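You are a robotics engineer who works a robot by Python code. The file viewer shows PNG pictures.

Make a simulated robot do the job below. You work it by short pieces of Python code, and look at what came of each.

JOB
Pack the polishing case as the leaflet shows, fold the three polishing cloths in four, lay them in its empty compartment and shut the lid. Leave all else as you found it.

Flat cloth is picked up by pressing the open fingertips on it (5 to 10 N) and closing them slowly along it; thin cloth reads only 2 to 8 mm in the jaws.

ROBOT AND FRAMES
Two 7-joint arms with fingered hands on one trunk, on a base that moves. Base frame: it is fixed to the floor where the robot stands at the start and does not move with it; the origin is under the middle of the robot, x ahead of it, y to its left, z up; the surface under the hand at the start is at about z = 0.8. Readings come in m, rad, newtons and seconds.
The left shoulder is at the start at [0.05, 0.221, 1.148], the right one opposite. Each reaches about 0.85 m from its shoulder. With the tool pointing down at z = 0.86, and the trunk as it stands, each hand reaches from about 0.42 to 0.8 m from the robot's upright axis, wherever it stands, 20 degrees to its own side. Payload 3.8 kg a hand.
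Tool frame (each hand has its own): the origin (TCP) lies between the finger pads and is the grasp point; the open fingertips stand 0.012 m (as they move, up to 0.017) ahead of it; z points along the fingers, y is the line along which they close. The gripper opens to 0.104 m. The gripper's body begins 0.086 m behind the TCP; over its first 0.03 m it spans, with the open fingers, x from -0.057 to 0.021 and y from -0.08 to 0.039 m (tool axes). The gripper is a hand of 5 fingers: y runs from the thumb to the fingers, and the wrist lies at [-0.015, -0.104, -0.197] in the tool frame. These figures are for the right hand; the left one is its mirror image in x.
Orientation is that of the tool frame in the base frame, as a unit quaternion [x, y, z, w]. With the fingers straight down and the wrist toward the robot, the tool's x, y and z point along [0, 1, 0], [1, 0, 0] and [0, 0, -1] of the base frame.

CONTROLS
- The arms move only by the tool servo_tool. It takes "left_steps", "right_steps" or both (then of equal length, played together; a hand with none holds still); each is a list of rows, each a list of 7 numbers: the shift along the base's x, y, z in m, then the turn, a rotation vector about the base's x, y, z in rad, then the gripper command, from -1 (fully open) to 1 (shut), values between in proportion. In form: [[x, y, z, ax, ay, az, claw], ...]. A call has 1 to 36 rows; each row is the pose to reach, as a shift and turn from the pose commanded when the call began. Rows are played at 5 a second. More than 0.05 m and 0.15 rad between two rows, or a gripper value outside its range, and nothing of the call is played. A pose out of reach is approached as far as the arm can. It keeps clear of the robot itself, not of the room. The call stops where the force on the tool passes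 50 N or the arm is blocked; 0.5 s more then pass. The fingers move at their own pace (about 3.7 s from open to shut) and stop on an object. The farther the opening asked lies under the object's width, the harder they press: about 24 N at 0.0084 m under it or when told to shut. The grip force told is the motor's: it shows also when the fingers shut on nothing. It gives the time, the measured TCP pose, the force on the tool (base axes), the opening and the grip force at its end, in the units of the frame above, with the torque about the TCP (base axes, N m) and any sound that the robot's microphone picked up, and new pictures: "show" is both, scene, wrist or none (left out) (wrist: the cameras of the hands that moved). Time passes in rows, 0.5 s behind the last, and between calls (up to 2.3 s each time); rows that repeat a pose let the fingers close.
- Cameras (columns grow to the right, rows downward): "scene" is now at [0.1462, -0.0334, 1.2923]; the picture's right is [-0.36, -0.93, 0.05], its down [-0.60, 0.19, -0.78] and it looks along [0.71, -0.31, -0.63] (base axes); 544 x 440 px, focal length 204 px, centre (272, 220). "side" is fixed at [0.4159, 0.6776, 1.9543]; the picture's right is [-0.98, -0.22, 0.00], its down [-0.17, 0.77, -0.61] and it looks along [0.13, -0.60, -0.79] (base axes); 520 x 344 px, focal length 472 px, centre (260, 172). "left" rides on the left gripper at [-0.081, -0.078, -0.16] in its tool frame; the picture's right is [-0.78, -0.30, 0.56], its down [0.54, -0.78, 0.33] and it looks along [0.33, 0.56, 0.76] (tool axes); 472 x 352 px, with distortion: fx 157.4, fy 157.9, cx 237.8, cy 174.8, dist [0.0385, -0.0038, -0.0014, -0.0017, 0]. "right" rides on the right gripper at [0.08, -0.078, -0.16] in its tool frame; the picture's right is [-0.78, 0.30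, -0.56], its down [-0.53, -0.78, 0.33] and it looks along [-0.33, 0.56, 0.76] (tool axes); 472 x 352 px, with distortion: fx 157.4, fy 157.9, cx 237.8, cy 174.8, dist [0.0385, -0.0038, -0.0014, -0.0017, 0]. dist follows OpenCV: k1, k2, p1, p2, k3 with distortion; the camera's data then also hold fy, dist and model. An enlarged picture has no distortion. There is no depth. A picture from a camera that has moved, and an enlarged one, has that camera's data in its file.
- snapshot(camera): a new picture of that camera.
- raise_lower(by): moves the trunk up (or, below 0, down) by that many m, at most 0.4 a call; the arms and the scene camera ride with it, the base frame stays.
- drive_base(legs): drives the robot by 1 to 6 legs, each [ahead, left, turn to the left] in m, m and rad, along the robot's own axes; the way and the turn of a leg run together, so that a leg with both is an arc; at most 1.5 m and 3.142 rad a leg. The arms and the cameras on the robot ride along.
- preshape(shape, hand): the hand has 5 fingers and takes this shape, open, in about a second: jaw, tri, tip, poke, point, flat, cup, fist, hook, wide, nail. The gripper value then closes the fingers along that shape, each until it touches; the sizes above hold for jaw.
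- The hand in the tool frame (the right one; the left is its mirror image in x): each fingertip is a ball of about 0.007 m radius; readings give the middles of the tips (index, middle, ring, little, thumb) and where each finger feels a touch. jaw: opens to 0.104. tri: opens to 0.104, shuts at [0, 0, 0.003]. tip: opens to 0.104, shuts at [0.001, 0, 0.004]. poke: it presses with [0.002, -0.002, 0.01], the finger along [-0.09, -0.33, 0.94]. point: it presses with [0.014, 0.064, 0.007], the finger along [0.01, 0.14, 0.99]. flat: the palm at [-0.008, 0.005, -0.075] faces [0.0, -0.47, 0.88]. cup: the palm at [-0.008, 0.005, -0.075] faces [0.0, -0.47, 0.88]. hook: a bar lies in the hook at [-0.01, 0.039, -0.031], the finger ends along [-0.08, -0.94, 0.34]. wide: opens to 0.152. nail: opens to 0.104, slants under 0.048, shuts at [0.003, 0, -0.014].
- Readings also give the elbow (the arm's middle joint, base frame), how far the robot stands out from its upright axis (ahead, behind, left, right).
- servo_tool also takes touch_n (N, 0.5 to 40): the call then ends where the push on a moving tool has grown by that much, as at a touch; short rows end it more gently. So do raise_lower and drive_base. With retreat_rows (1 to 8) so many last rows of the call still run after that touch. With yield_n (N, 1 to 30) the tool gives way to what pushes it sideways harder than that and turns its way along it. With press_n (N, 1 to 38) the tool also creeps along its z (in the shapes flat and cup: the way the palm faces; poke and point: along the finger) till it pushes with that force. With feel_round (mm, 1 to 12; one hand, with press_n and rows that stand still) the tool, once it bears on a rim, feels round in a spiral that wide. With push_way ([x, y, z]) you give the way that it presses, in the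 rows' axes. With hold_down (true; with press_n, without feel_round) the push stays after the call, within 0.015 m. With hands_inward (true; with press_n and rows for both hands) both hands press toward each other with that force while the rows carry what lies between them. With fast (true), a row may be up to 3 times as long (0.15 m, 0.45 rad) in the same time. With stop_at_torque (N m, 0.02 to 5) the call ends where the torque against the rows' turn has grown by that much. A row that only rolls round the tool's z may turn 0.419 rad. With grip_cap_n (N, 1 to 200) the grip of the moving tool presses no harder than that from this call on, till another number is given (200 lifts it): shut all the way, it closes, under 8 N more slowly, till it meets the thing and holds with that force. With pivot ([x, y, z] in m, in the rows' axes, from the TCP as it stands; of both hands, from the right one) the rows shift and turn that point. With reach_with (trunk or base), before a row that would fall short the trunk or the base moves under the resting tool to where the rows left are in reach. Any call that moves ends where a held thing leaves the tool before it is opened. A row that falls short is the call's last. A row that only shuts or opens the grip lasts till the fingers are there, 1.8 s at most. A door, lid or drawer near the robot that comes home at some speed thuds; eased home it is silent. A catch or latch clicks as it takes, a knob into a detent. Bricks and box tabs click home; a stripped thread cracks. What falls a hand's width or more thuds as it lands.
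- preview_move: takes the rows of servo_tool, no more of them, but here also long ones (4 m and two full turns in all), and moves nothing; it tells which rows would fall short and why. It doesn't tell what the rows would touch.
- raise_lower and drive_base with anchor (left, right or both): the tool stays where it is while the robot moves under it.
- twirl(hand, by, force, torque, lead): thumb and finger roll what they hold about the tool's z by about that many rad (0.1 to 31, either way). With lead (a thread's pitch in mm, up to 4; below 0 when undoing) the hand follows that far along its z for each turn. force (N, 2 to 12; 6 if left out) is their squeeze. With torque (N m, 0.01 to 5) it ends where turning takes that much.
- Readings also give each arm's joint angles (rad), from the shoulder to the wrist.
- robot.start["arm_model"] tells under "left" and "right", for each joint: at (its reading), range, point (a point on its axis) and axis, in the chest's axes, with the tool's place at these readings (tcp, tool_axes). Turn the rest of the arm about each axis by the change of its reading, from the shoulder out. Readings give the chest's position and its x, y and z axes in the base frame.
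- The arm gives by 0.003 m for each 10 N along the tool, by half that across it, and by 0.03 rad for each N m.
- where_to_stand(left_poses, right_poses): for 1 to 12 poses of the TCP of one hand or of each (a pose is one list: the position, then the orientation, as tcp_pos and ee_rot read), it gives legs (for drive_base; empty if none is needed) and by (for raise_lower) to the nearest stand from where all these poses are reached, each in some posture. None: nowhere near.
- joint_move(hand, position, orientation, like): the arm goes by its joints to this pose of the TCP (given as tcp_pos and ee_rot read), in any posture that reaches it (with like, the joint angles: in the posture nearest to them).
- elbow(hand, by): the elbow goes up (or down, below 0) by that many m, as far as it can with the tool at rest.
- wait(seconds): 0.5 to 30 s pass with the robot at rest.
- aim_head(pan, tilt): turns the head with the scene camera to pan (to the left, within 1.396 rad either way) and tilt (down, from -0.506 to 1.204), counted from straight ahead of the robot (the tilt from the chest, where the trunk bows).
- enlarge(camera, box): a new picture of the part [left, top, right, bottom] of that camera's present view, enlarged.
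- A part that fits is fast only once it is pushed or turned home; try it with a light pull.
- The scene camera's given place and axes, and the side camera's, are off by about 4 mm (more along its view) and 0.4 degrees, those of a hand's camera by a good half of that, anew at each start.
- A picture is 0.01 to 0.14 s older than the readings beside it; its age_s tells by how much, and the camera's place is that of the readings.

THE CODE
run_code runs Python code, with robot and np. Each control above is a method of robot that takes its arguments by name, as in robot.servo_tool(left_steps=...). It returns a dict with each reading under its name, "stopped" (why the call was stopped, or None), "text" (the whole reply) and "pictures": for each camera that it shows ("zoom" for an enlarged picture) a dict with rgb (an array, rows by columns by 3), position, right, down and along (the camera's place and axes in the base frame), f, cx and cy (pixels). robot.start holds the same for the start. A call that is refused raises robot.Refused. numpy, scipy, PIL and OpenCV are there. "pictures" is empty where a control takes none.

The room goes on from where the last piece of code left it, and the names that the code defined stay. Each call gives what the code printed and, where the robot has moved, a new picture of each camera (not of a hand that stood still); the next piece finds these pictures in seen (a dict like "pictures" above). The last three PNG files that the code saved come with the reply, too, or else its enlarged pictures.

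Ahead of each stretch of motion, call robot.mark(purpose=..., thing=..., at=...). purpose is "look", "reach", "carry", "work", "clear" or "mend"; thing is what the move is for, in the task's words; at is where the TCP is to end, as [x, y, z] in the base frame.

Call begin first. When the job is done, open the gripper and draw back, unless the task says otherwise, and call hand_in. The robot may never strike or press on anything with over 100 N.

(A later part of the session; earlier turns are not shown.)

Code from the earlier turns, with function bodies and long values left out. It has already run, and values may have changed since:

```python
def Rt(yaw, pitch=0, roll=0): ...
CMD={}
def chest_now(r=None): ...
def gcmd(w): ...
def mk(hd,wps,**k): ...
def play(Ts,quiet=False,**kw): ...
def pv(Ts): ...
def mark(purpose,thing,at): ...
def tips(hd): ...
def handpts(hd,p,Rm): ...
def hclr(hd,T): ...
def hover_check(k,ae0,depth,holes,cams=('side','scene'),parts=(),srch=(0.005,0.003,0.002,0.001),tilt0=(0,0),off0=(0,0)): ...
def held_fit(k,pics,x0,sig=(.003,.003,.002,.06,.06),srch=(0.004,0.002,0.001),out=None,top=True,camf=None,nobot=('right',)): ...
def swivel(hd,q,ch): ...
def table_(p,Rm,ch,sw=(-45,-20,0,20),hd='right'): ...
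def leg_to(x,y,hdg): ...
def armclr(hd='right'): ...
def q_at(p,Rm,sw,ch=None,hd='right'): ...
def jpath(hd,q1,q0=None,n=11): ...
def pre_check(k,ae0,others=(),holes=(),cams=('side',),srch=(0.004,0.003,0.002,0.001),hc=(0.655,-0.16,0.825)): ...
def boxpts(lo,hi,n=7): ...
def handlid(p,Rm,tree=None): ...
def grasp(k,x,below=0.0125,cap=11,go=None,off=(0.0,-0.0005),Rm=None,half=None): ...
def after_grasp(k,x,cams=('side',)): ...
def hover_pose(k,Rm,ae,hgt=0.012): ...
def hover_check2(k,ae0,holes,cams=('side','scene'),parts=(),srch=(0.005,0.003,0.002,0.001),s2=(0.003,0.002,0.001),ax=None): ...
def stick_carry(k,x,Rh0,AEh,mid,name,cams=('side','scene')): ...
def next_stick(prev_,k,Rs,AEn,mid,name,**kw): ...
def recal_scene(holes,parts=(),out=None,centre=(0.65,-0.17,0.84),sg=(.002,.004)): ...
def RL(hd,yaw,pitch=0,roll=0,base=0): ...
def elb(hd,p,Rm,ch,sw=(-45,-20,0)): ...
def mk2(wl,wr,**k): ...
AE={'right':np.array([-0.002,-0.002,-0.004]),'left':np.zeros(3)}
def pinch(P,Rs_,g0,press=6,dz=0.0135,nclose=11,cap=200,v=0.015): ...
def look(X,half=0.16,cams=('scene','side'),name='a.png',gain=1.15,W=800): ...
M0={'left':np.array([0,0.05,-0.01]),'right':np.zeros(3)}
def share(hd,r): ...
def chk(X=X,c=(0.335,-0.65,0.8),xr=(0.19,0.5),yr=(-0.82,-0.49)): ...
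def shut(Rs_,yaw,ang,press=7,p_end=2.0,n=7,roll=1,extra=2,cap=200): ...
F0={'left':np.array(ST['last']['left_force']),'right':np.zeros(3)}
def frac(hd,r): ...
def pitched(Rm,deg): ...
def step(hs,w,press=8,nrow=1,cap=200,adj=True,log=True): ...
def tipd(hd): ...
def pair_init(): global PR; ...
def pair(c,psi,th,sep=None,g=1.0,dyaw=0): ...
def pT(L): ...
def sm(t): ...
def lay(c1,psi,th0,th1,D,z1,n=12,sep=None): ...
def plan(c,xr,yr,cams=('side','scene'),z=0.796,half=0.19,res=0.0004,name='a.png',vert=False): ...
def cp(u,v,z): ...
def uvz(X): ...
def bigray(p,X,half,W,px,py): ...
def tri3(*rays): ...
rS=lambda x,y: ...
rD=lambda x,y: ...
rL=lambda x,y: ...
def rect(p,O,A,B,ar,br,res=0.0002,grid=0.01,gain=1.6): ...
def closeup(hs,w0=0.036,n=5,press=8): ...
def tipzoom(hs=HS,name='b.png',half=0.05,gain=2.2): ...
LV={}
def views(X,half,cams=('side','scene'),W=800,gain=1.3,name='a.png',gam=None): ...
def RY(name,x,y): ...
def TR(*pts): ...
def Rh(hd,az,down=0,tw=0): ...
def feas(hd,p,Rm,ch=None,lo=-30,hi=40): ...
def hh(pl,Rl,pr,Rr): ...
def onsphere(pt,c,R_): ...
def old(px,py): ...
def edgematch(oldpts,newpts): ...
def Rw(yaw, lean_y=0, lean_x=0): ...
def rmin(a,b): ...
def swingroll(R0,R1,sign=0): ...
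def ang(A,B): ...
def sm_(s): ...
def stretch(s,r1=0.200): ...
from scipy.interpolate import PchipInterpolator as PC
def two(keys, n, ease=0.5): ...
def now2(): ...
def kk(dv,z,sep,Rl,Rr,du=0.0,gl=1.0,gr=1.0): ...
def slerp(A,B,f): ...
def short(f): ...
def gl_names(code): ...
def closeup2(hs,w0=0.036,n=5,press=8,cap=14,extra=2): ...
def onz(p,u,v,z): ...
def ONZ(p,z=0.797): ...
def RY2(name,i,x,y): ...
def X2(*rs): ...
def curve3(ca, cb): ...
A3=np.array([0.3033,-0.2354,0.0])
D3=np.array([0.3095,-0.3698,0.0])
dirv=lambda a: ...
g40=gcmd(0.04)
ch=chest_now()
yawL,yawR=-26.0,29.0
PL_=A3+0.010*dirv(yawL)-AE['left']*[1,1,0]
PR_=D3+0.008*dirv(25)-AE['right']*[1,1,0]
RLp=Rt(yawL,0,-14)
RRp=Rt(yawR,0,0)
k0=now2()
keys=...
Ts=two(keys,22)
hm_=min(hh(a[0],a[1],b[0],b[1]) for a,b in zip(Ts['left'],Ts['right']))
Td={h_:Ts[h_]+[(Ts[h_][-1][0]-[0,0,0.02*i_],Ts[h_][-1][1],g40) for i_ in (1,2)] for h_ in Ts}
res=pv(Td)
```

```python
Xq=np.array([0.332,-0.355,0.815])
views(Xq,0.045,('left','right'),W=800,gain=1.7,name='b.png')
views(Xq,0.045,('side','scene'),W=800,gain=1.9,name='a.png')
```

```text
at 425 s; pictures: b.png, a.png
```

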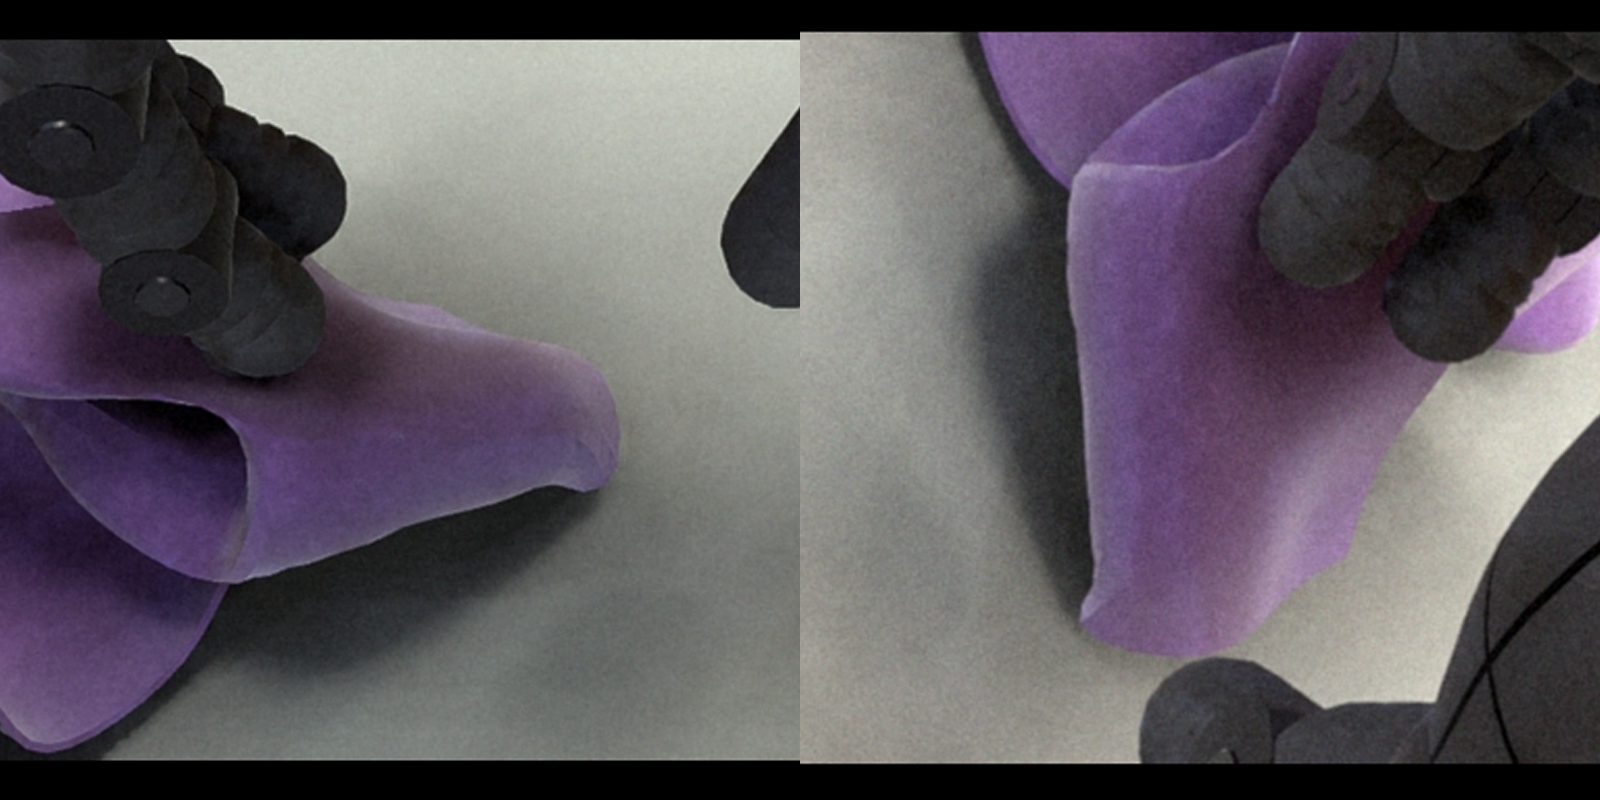

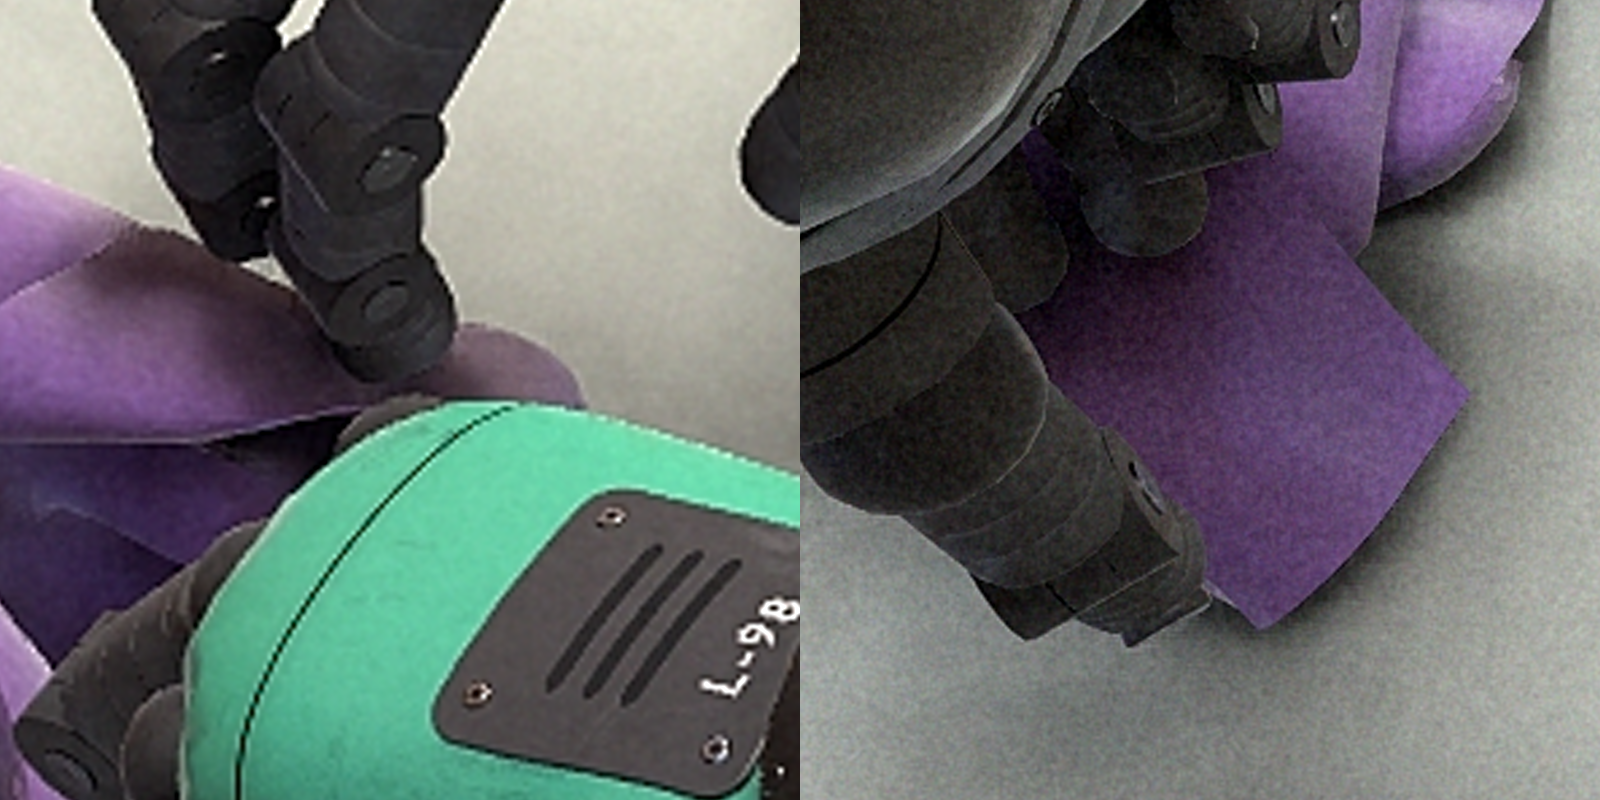

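```python
Xq=np.array([0.375,-0.332,0.83])
views(Xq,0.045,('left','right'),W=800,gain=1.7,name='b.png')
views(Xq,0.045,('side','scene'),W=800,gain=1.9,name='a.png')
```

```text
at 425 s; pictures: b.png, a.png
```

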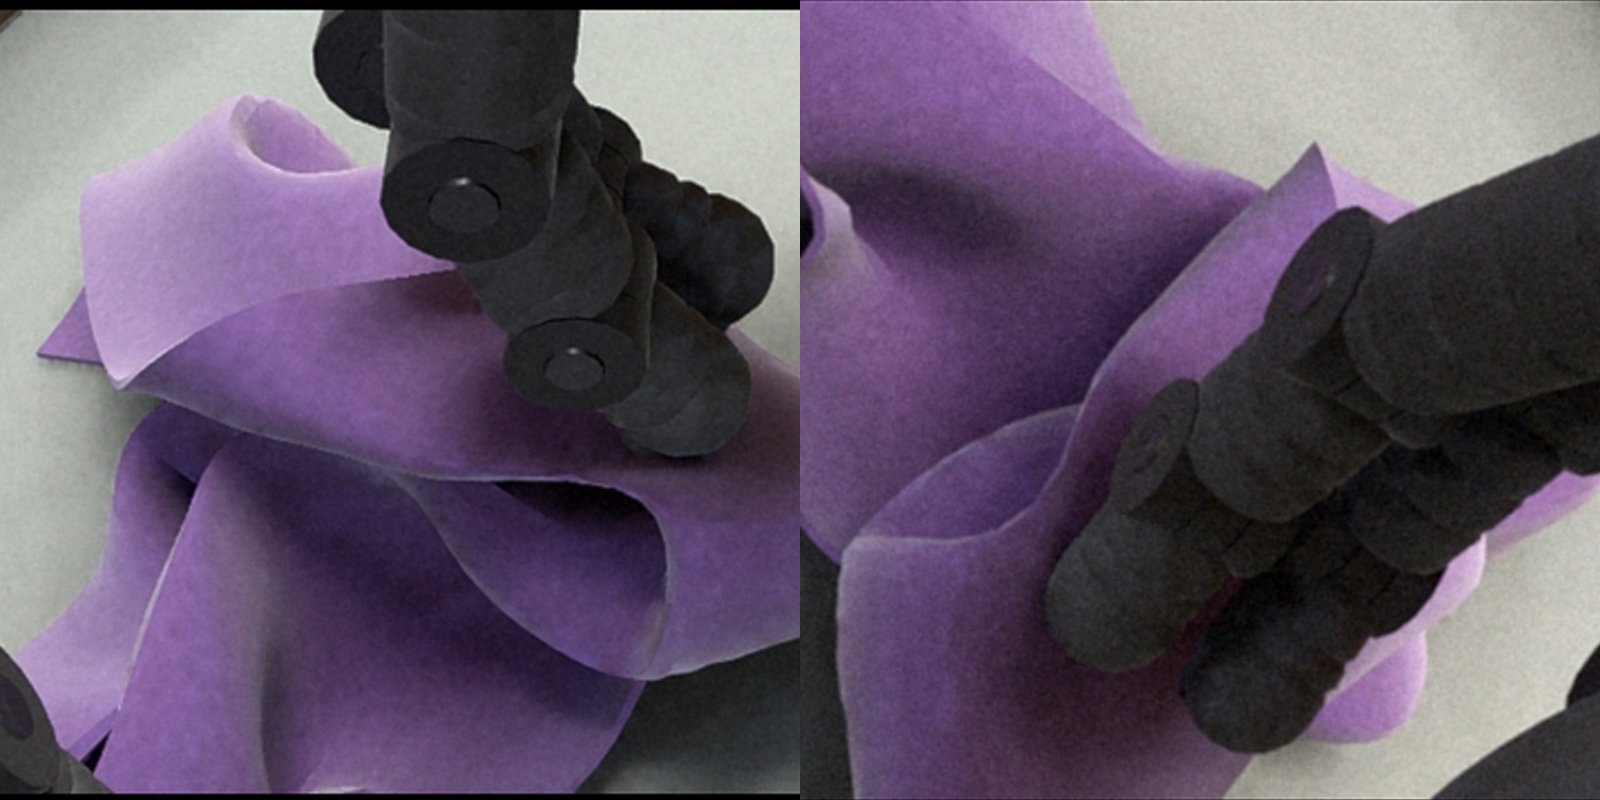

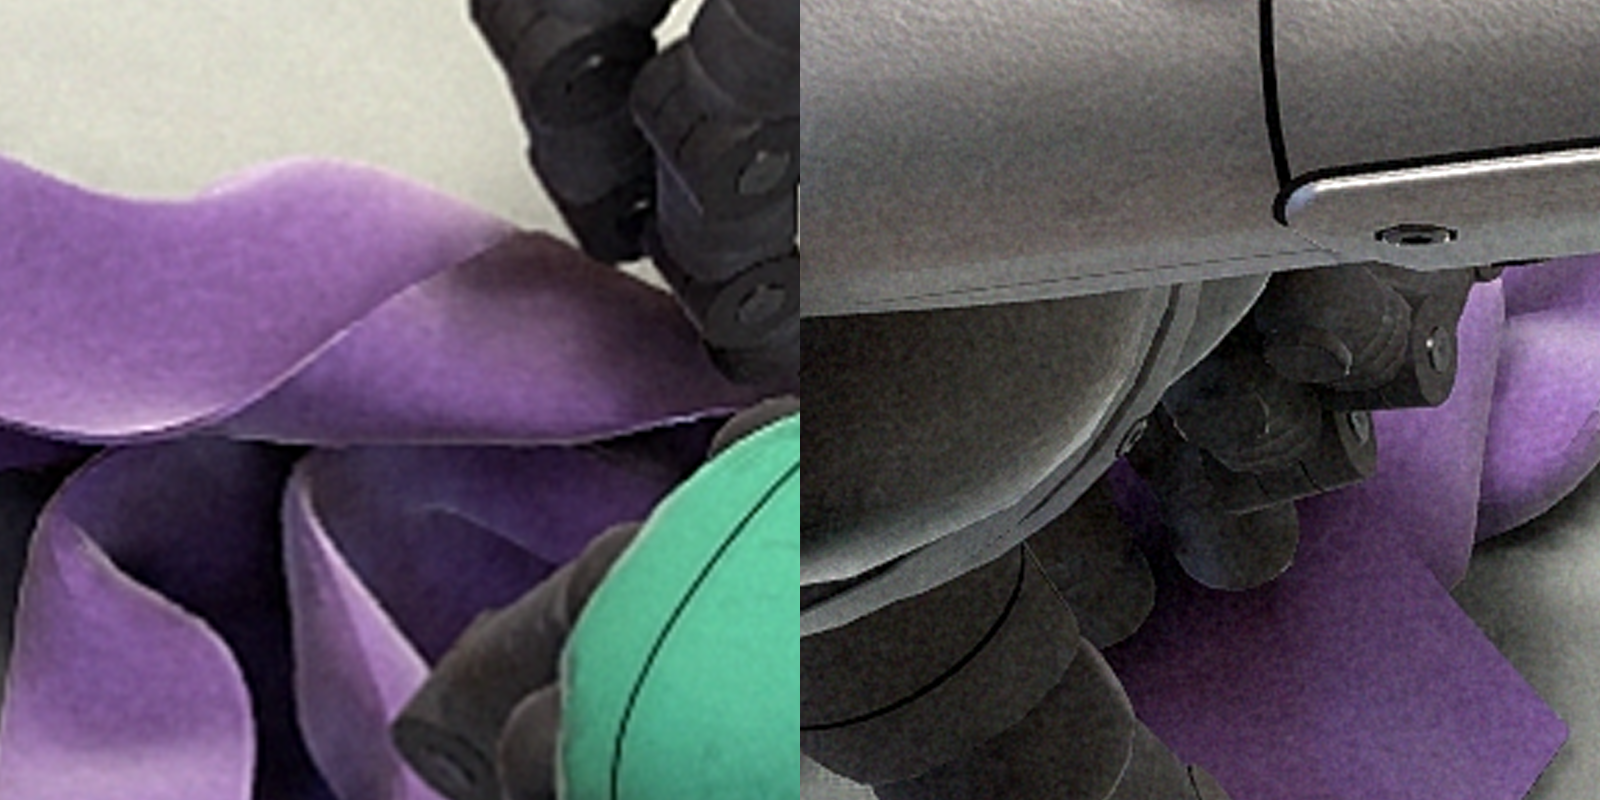

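```python
Xq=np.array([0.322,-0.245,0.82])
views(Xq,0.05,('left','right'),W=800,gain=1.7,name='b.png')
views(Xq,0.05,('side','scene'),W=800,gain=1.7,name='a.png')
```

```text
at 425 s; pictures: b.png, a.png
```

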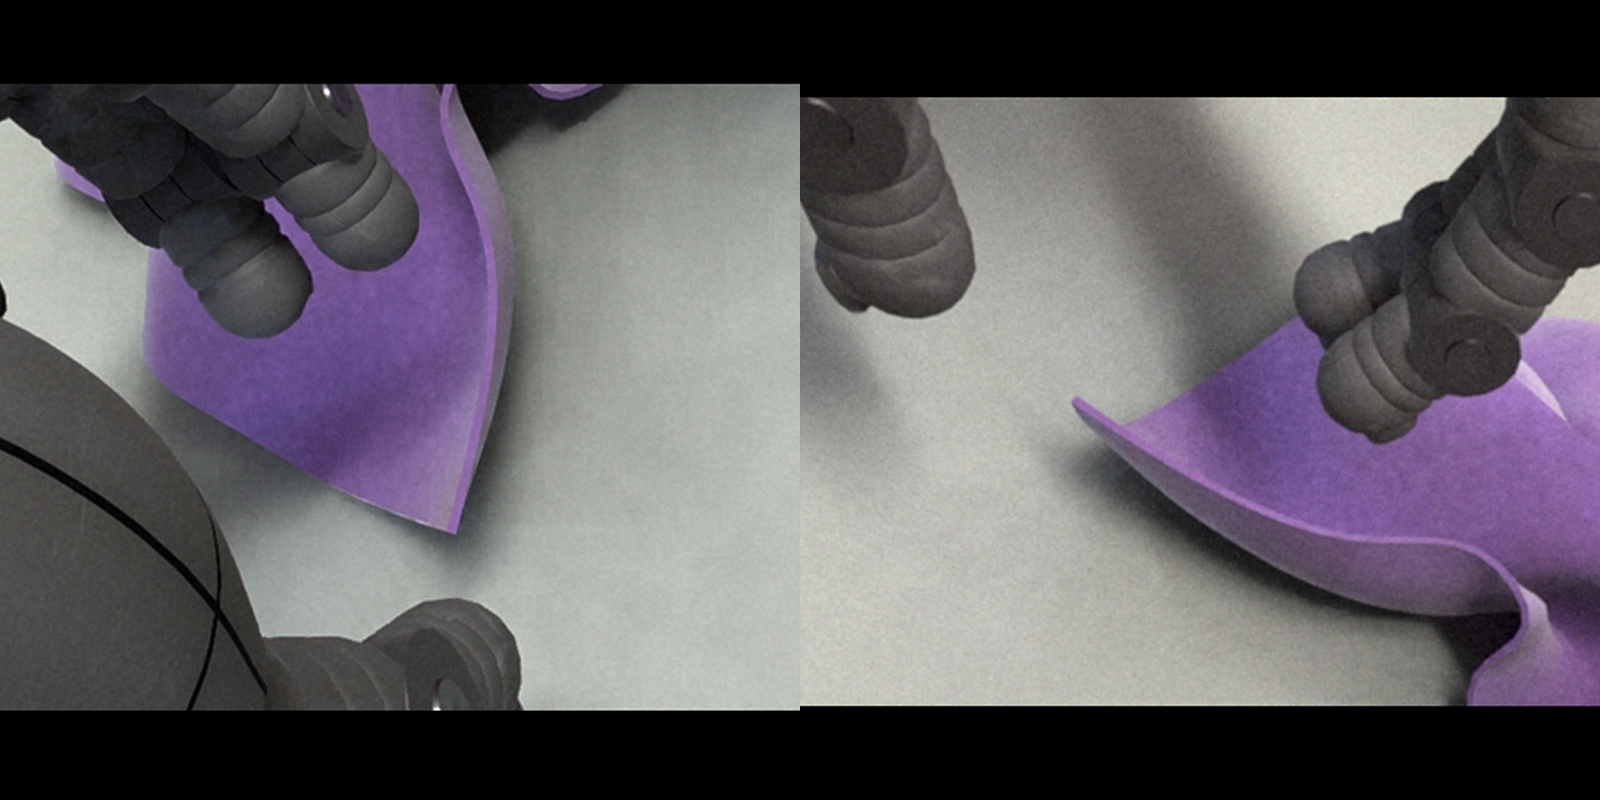

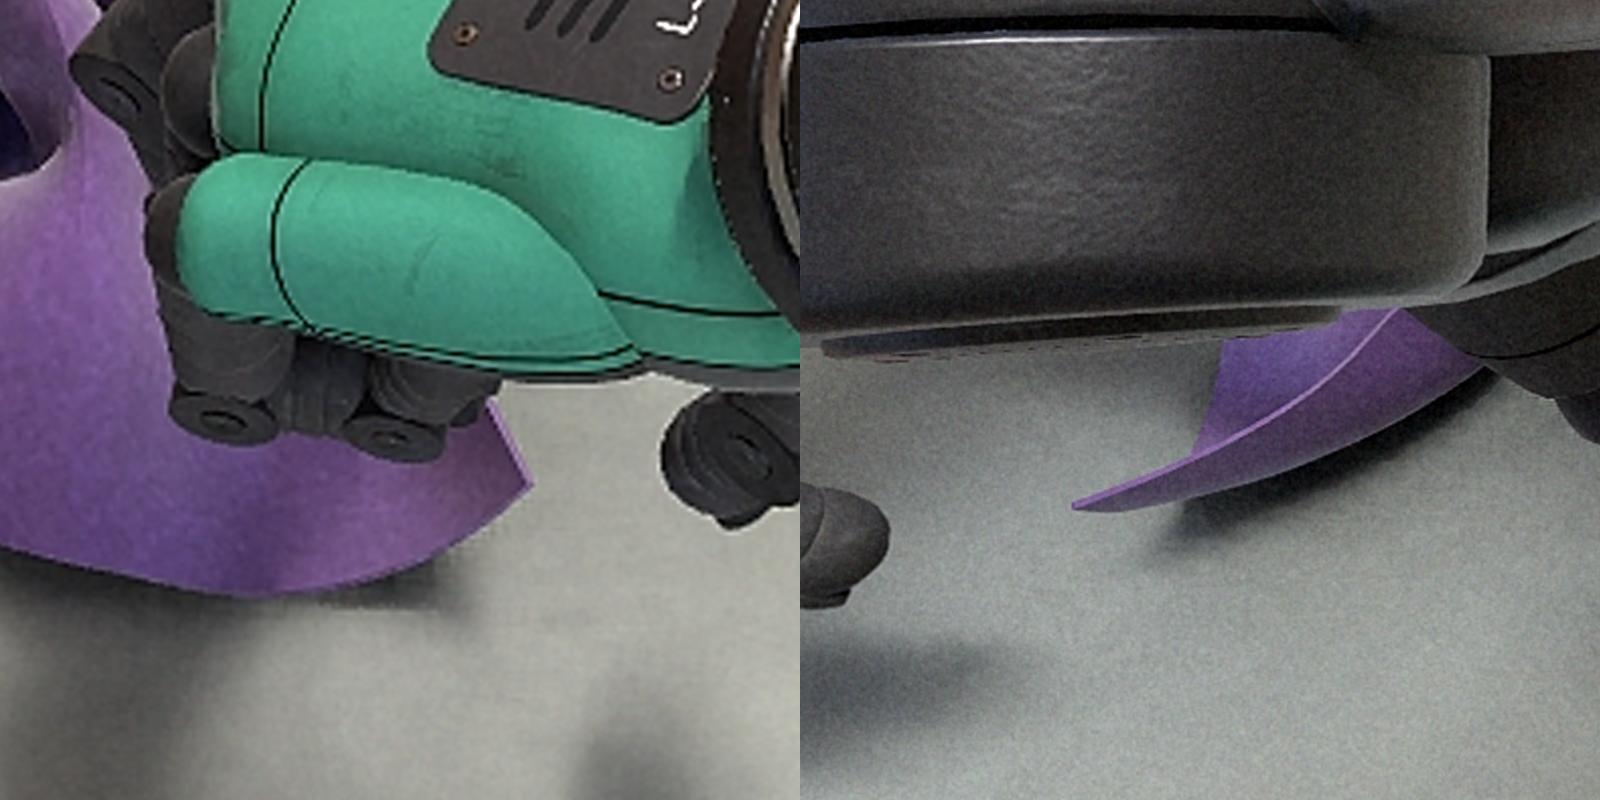

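```python
print(TR(('b',457,532),('b',1075,400),('a',532,486),('a',1073,506)))
PL_=np.array([0.3125,-0.250,0.0])-AE['left']*[1,1,0]; RLp=Rt(8,0,-14); g30=gcmd(0.031)
k0=now2(); parkR=np.array([0.53,-0.77,0.98]); RparkR=Rt(45,25,20)
n_=20
sr_=PC([0,0.2,0.6,1],[k0[3],k0[3]+[0.012,-0.05,0.03],[0.43,-0.61,0.95],parkR])
Rr_=[(sr_(sm_(i/n_)*0.6+0.4*i/n_),slerp(k0[4],RparkR,sm_(i/n_)),gcmd(0.03)) for i in range(1,n_+1)]
sl_=PC([0,0.2,0.6,1],[k0[0],k0[0],PL_+[0,0.001,0.845],PL_+[0,0,0.814]])
Ll_=[(sl_(i/n_),slerp(k0[1],RLp,sm_(np.clip((i/n_-0.2)/0.45,0,1))),g30) for i in range(1,n_+1)]
Ts={'left':Ll_,'right':Rr_}
hm_=min(hh(a[0],a[1],b[0],b[1]) for a,b in zip(Ts['left'],Ts['right'])); print(hm_,hclr('left',Ts['left']))
res=pv(Ts); print(res)
```

```text
(array([ 0.3041, -0.237 ,  0.8189]), np.float64(0.0033))
0.042902145046782456 {'leaf': 0.097, 'lid': 0.402}
every row is in reach
at 425 s; pictures: scene, side
```

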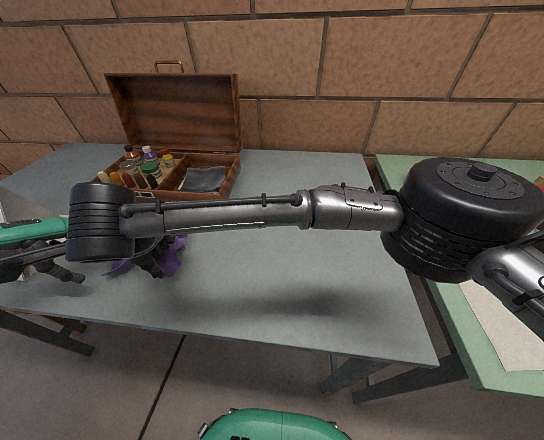

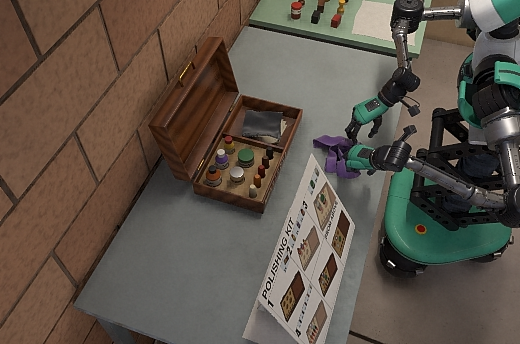

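```python
mark('reach','purple polishing cloth: its free corner',PL_+[0,0,0.81])
r=play(Ts)
print(tips('left')[[0,1,4]], armclr('left'))
Xq=np.array([0.318,-0.248,0.81])
views(Xq,0.05,('left','scene'),W=800,gain=1.7,name='b.png')
```

```text
t 429.7 stopped: None
  left [ 0.312 -0.252  0.815] ypr [  8.2  -0.1 -14.1] F [0.4, -0.3, 0.0] w 0.0289 gf 0.1 q [2.33, 2.24, -2.13, 2.44, 1.12, -1.04, 0.61] elb [-0.1162, -0.119, 0.9672]
  right [ 0.5295 -0.7697  0.9806] ypr [ 44.8 -24.8  20. ] F [-0.7, 0.1, -0.7] w 0.0316 gf 0.0 q [1.53, 0.79, -0.99, 1.31, 2.07, -1.05, -0.51] elb [0.1579, -1.0229, 1.012]
  | left joints allow a turn about the tool's z of: [3.665, -2.094]
  | right joints allow a turn about the tool's z of: [2.793, -0.873]
[[ 0.3356 -0.2586  0.8125]
 [ 0.3339 -0.2419  0.8089]
 [ 0.2895 -0.256   0.812 ]] swivel -16 leaf 0.105 lid 0.414
at 430 s; pictures: scene, right, left, side, b.png
```

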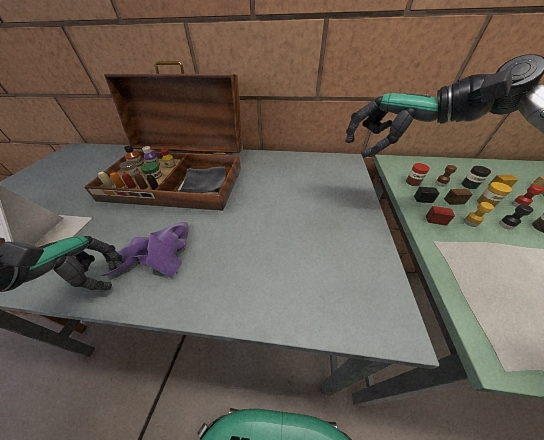

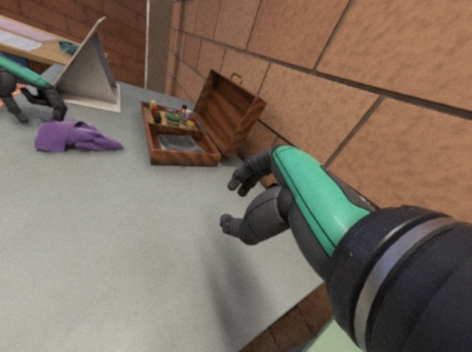

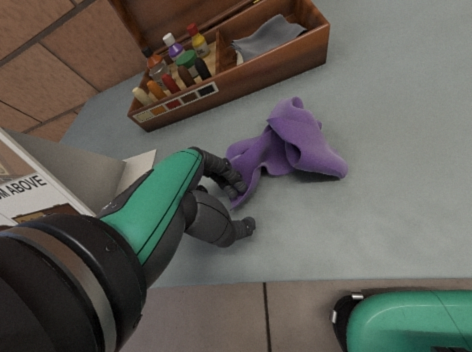

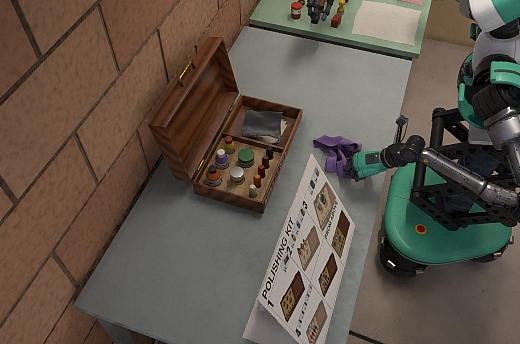

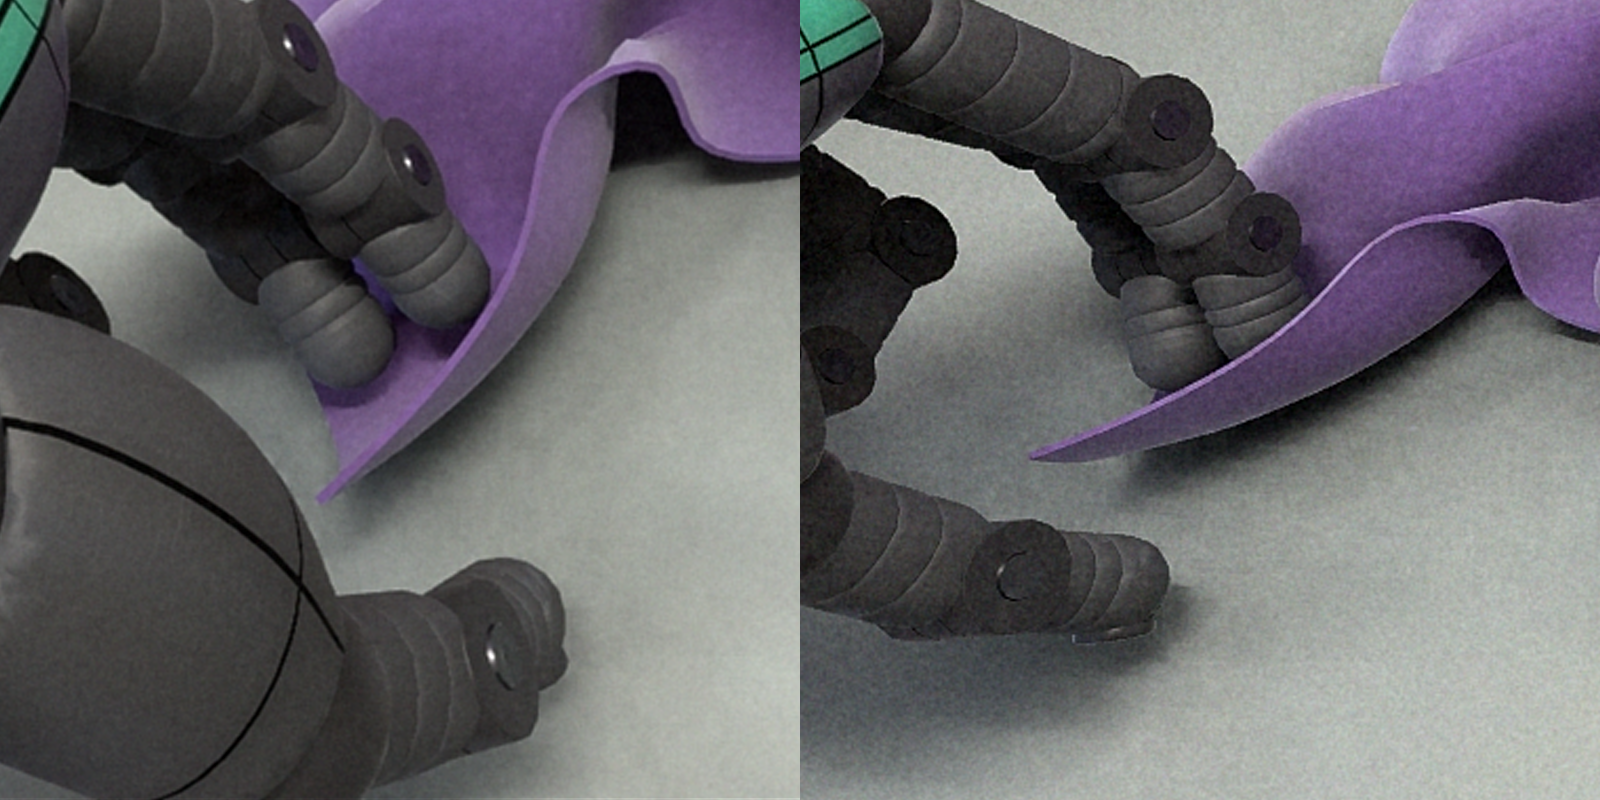

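```python
p_=CMD['left'][0].copy(); R_=CMD['left'][1].copy(); q_=np.array([0.3175,-0.2505,0.8112])
T_=[(p_+(q_-p_)*min(1,(i+1)/3),R_,g_) for i,g_ in enumerate([g30,0.6,0.8,1.0,1.0,1.0,1.0])]
mark('reach','purple polishing cloth: pinch its free corner',q_)
r=play({'left':T_},grip_cap_n=10)
print(tipd('left'),r['left_fingertips'])
views(Xq,0.05,('left','scene'),W=800,gain=1.7,name='b.png')
```

```text
t 433.3 stopped: None
  left [ 0.3167 -0.2512  0.8121] ypr [  8.2  -0.1 -14.1] F [0.0, -0.5, 2.5] w 0.0 gf 10.2 q [2.33, 2.22, -2.15, 2.42, 1.12, -1.02, 0.62] elb [-0.1121, -0.116, 0.9693]
  | left joints allow a turn about the tool's z of: [3.491, -2.094]
[0.013  0.0136] [[-0.0097, 0.0021, 0.0038], [0.0088, 0.0021, 0.0037], [0.025, -0.0033, -0.0661], [0.0369, -0.0046, -0.0701], [-0.0009, -0.0074, 0.0049]]
at 433 s; pictures: scene, left, side, b.png
```

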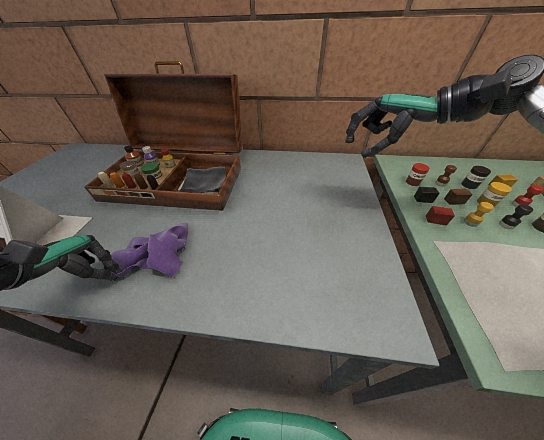

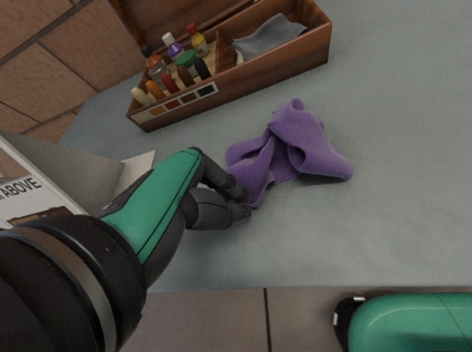

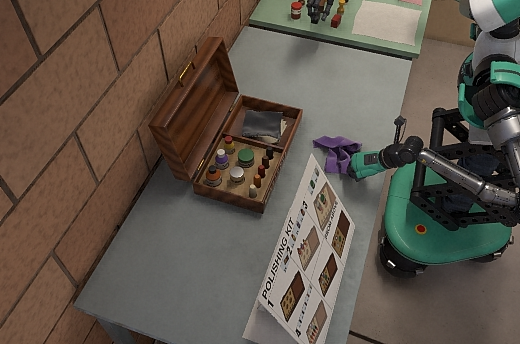

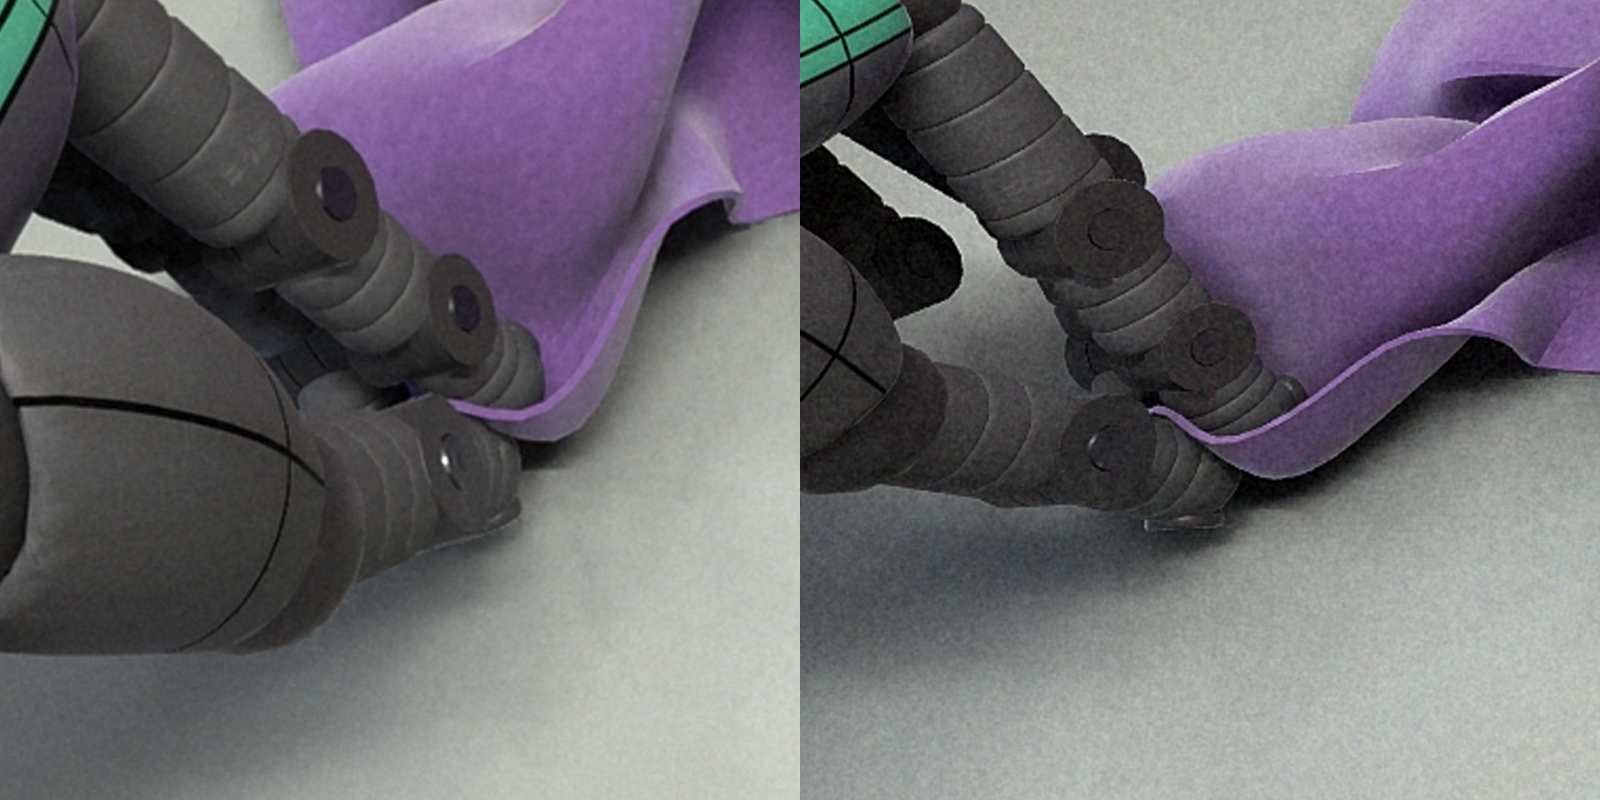

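```python
ch=chest_now()
for a_ in [(-10,10,-14),(-10,20,-14),(15,20,-14),(-30,15,-14)]:
    print(a_,feas('left',np.array([0.44,-0.54,1.16]),Rt(*a_),ch,-60,60))
wps=[(np.array([0.325,-0.262,0.86]),Rt(5,0,-14),1.0),(np.array([0.35,-0.30,0.97]),Rt(0,3,-14),1.0),(np.array([0.385,-0.38,1.08]),Rt(-5,10,-14),1.0),(np.array([0.42,-0.47,1.145]),Rt(-8,16,-14),1.0),(np.array([0.44,-0.54,1.16]),Rt(-10,18,-14),1.0)]
T_=mk('left',wps,v=0.02)
res=pv({'left':T_}); print(len(T_),res,hclr('left',T_))
if 'every row' in res:
    mark('work','purple polishing cloth: lift it by a corner to shake out the folds',wps[-1][0])
    r=play({'left':T_},grip_cap_n=10)
    X=np.array([0.44,-0.54,1.0])
    views(X,0.19,('side','scene'),W=800,gain=1.4,name='a.png')
    views(X,0.19,('left','right'),W=800,gain=1.4,name='b.png')
```

```text
(-10, 10, -14) m0.62 at sw -2 (-53..28) q[2.3, 0.8, -1.4, 1.8, 1.5, -1.4, 1.0]
(-10, 20, -14) m0.53 at sw -17 (-63..22) q[2.0, 0.8, -1.0, 2.0, 1.2, -1.5, 1.0]
(15, 20, -14) m0.42 at sw 13 (-19..35) q[2.5, 0.7, -1.5, 2.0, 1.2, -1.6, 1.6]
(-30, 15, -14) m0.71 at sw -15 (-76..22) q[2.1, 0.9, -1.1, 1.8, 1.6, -1.3, 0.6]
30 every row is in reach {'leaf': 0.108, 'lid': 0.333}
t 439.8 stopped: None
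  left [ 0.4396 -0.5408  1.16  ] ypr [-10.  -18.  -14.1] F [0.3, -0.5, -0.6] w 0.0 gf 10.4 q [2.58, 0.92, -1.66, 1.96, 1.5, -1.15, 1.12] elb [0.159, -0.1731, 1.1949]
  | left joints allow a turn about the tool's z of: [2.618, -2.443]
at 443 s; pictures: scene, left, side, a.png, b.png
```

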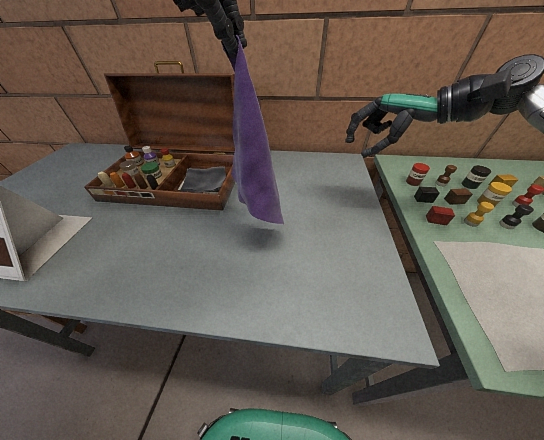

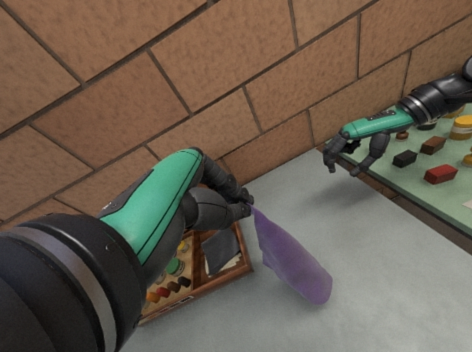

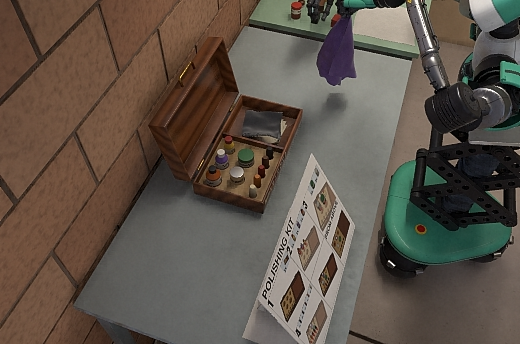

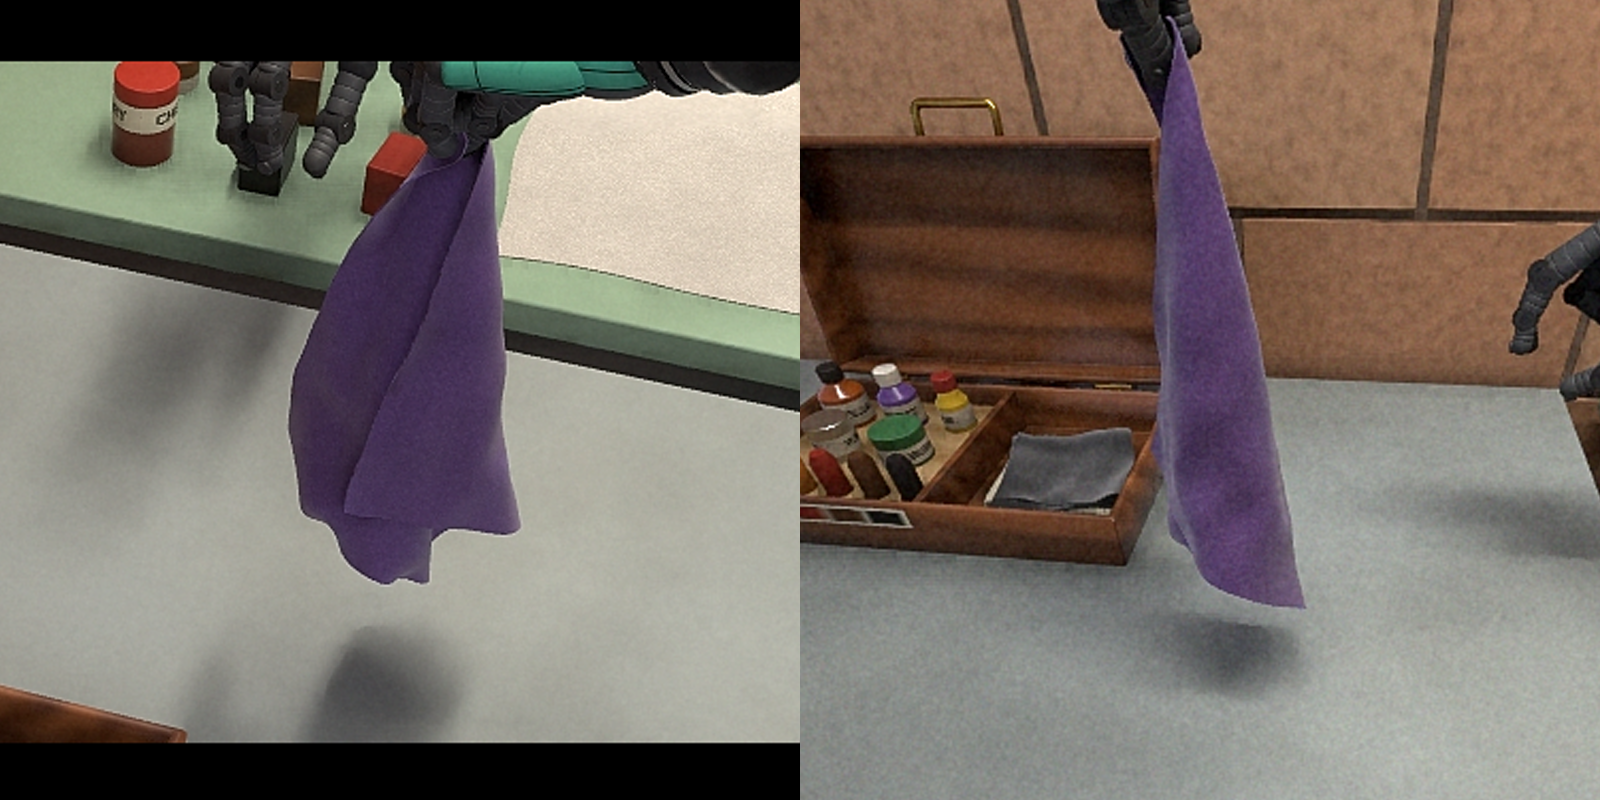

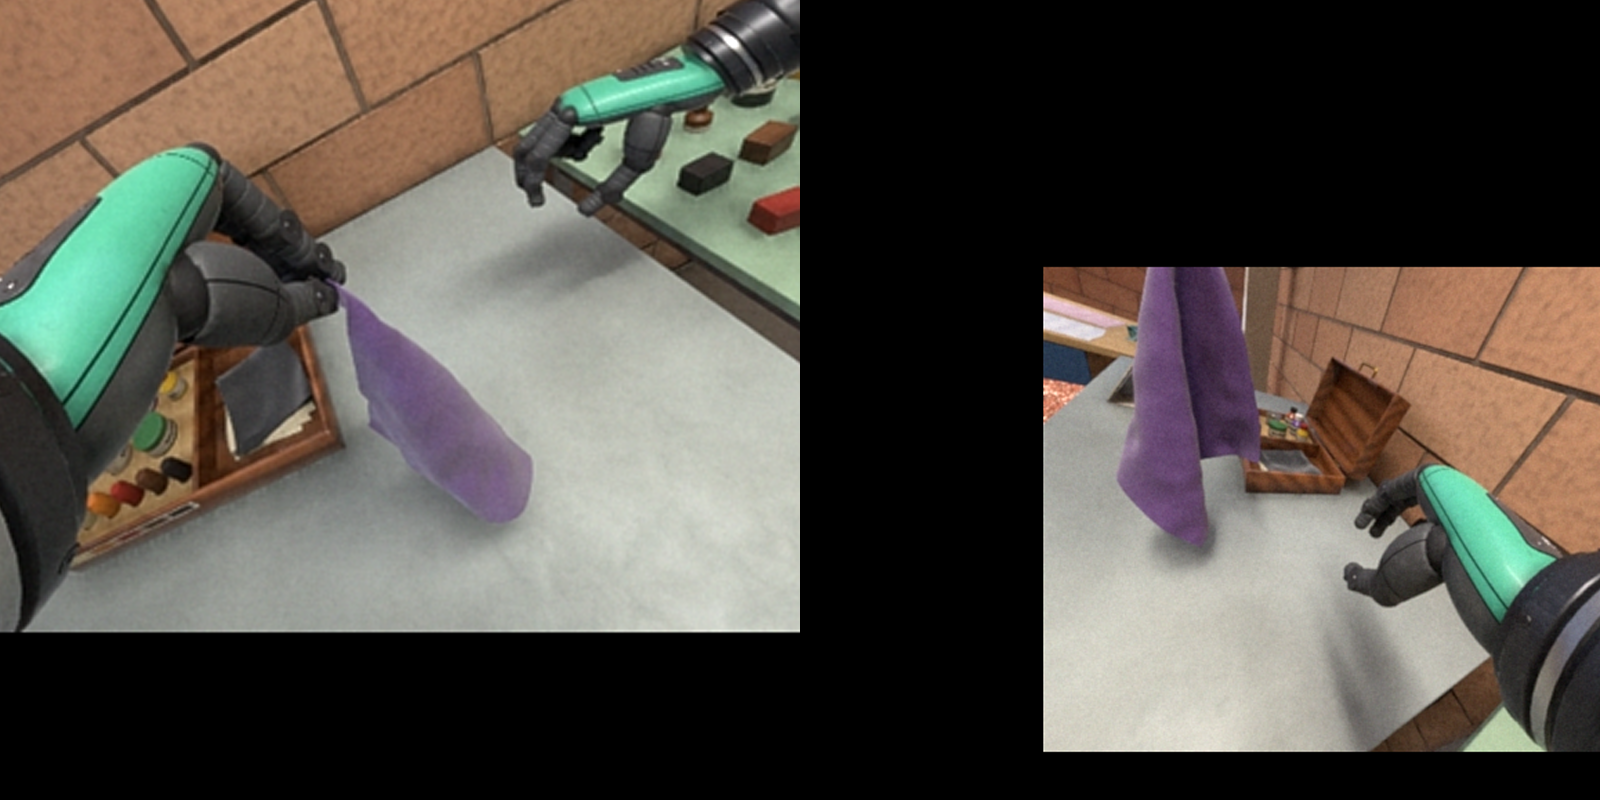

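```python
X=np.array([0.45,-0.545,0.92])
views(X,0.10,('side','scene'),W=800,gain=1.6,name='a.png')
views(X,0.10,('left','right'),W=800,gain=1.6,name='b.png')
views(np.array([0.44,-0.541,1.13]),0.05,('side','scene'),W=800,gain=2.0,name='c.png')
```

```text
at 443 s; pictures: a.png, b.png, c.png
```

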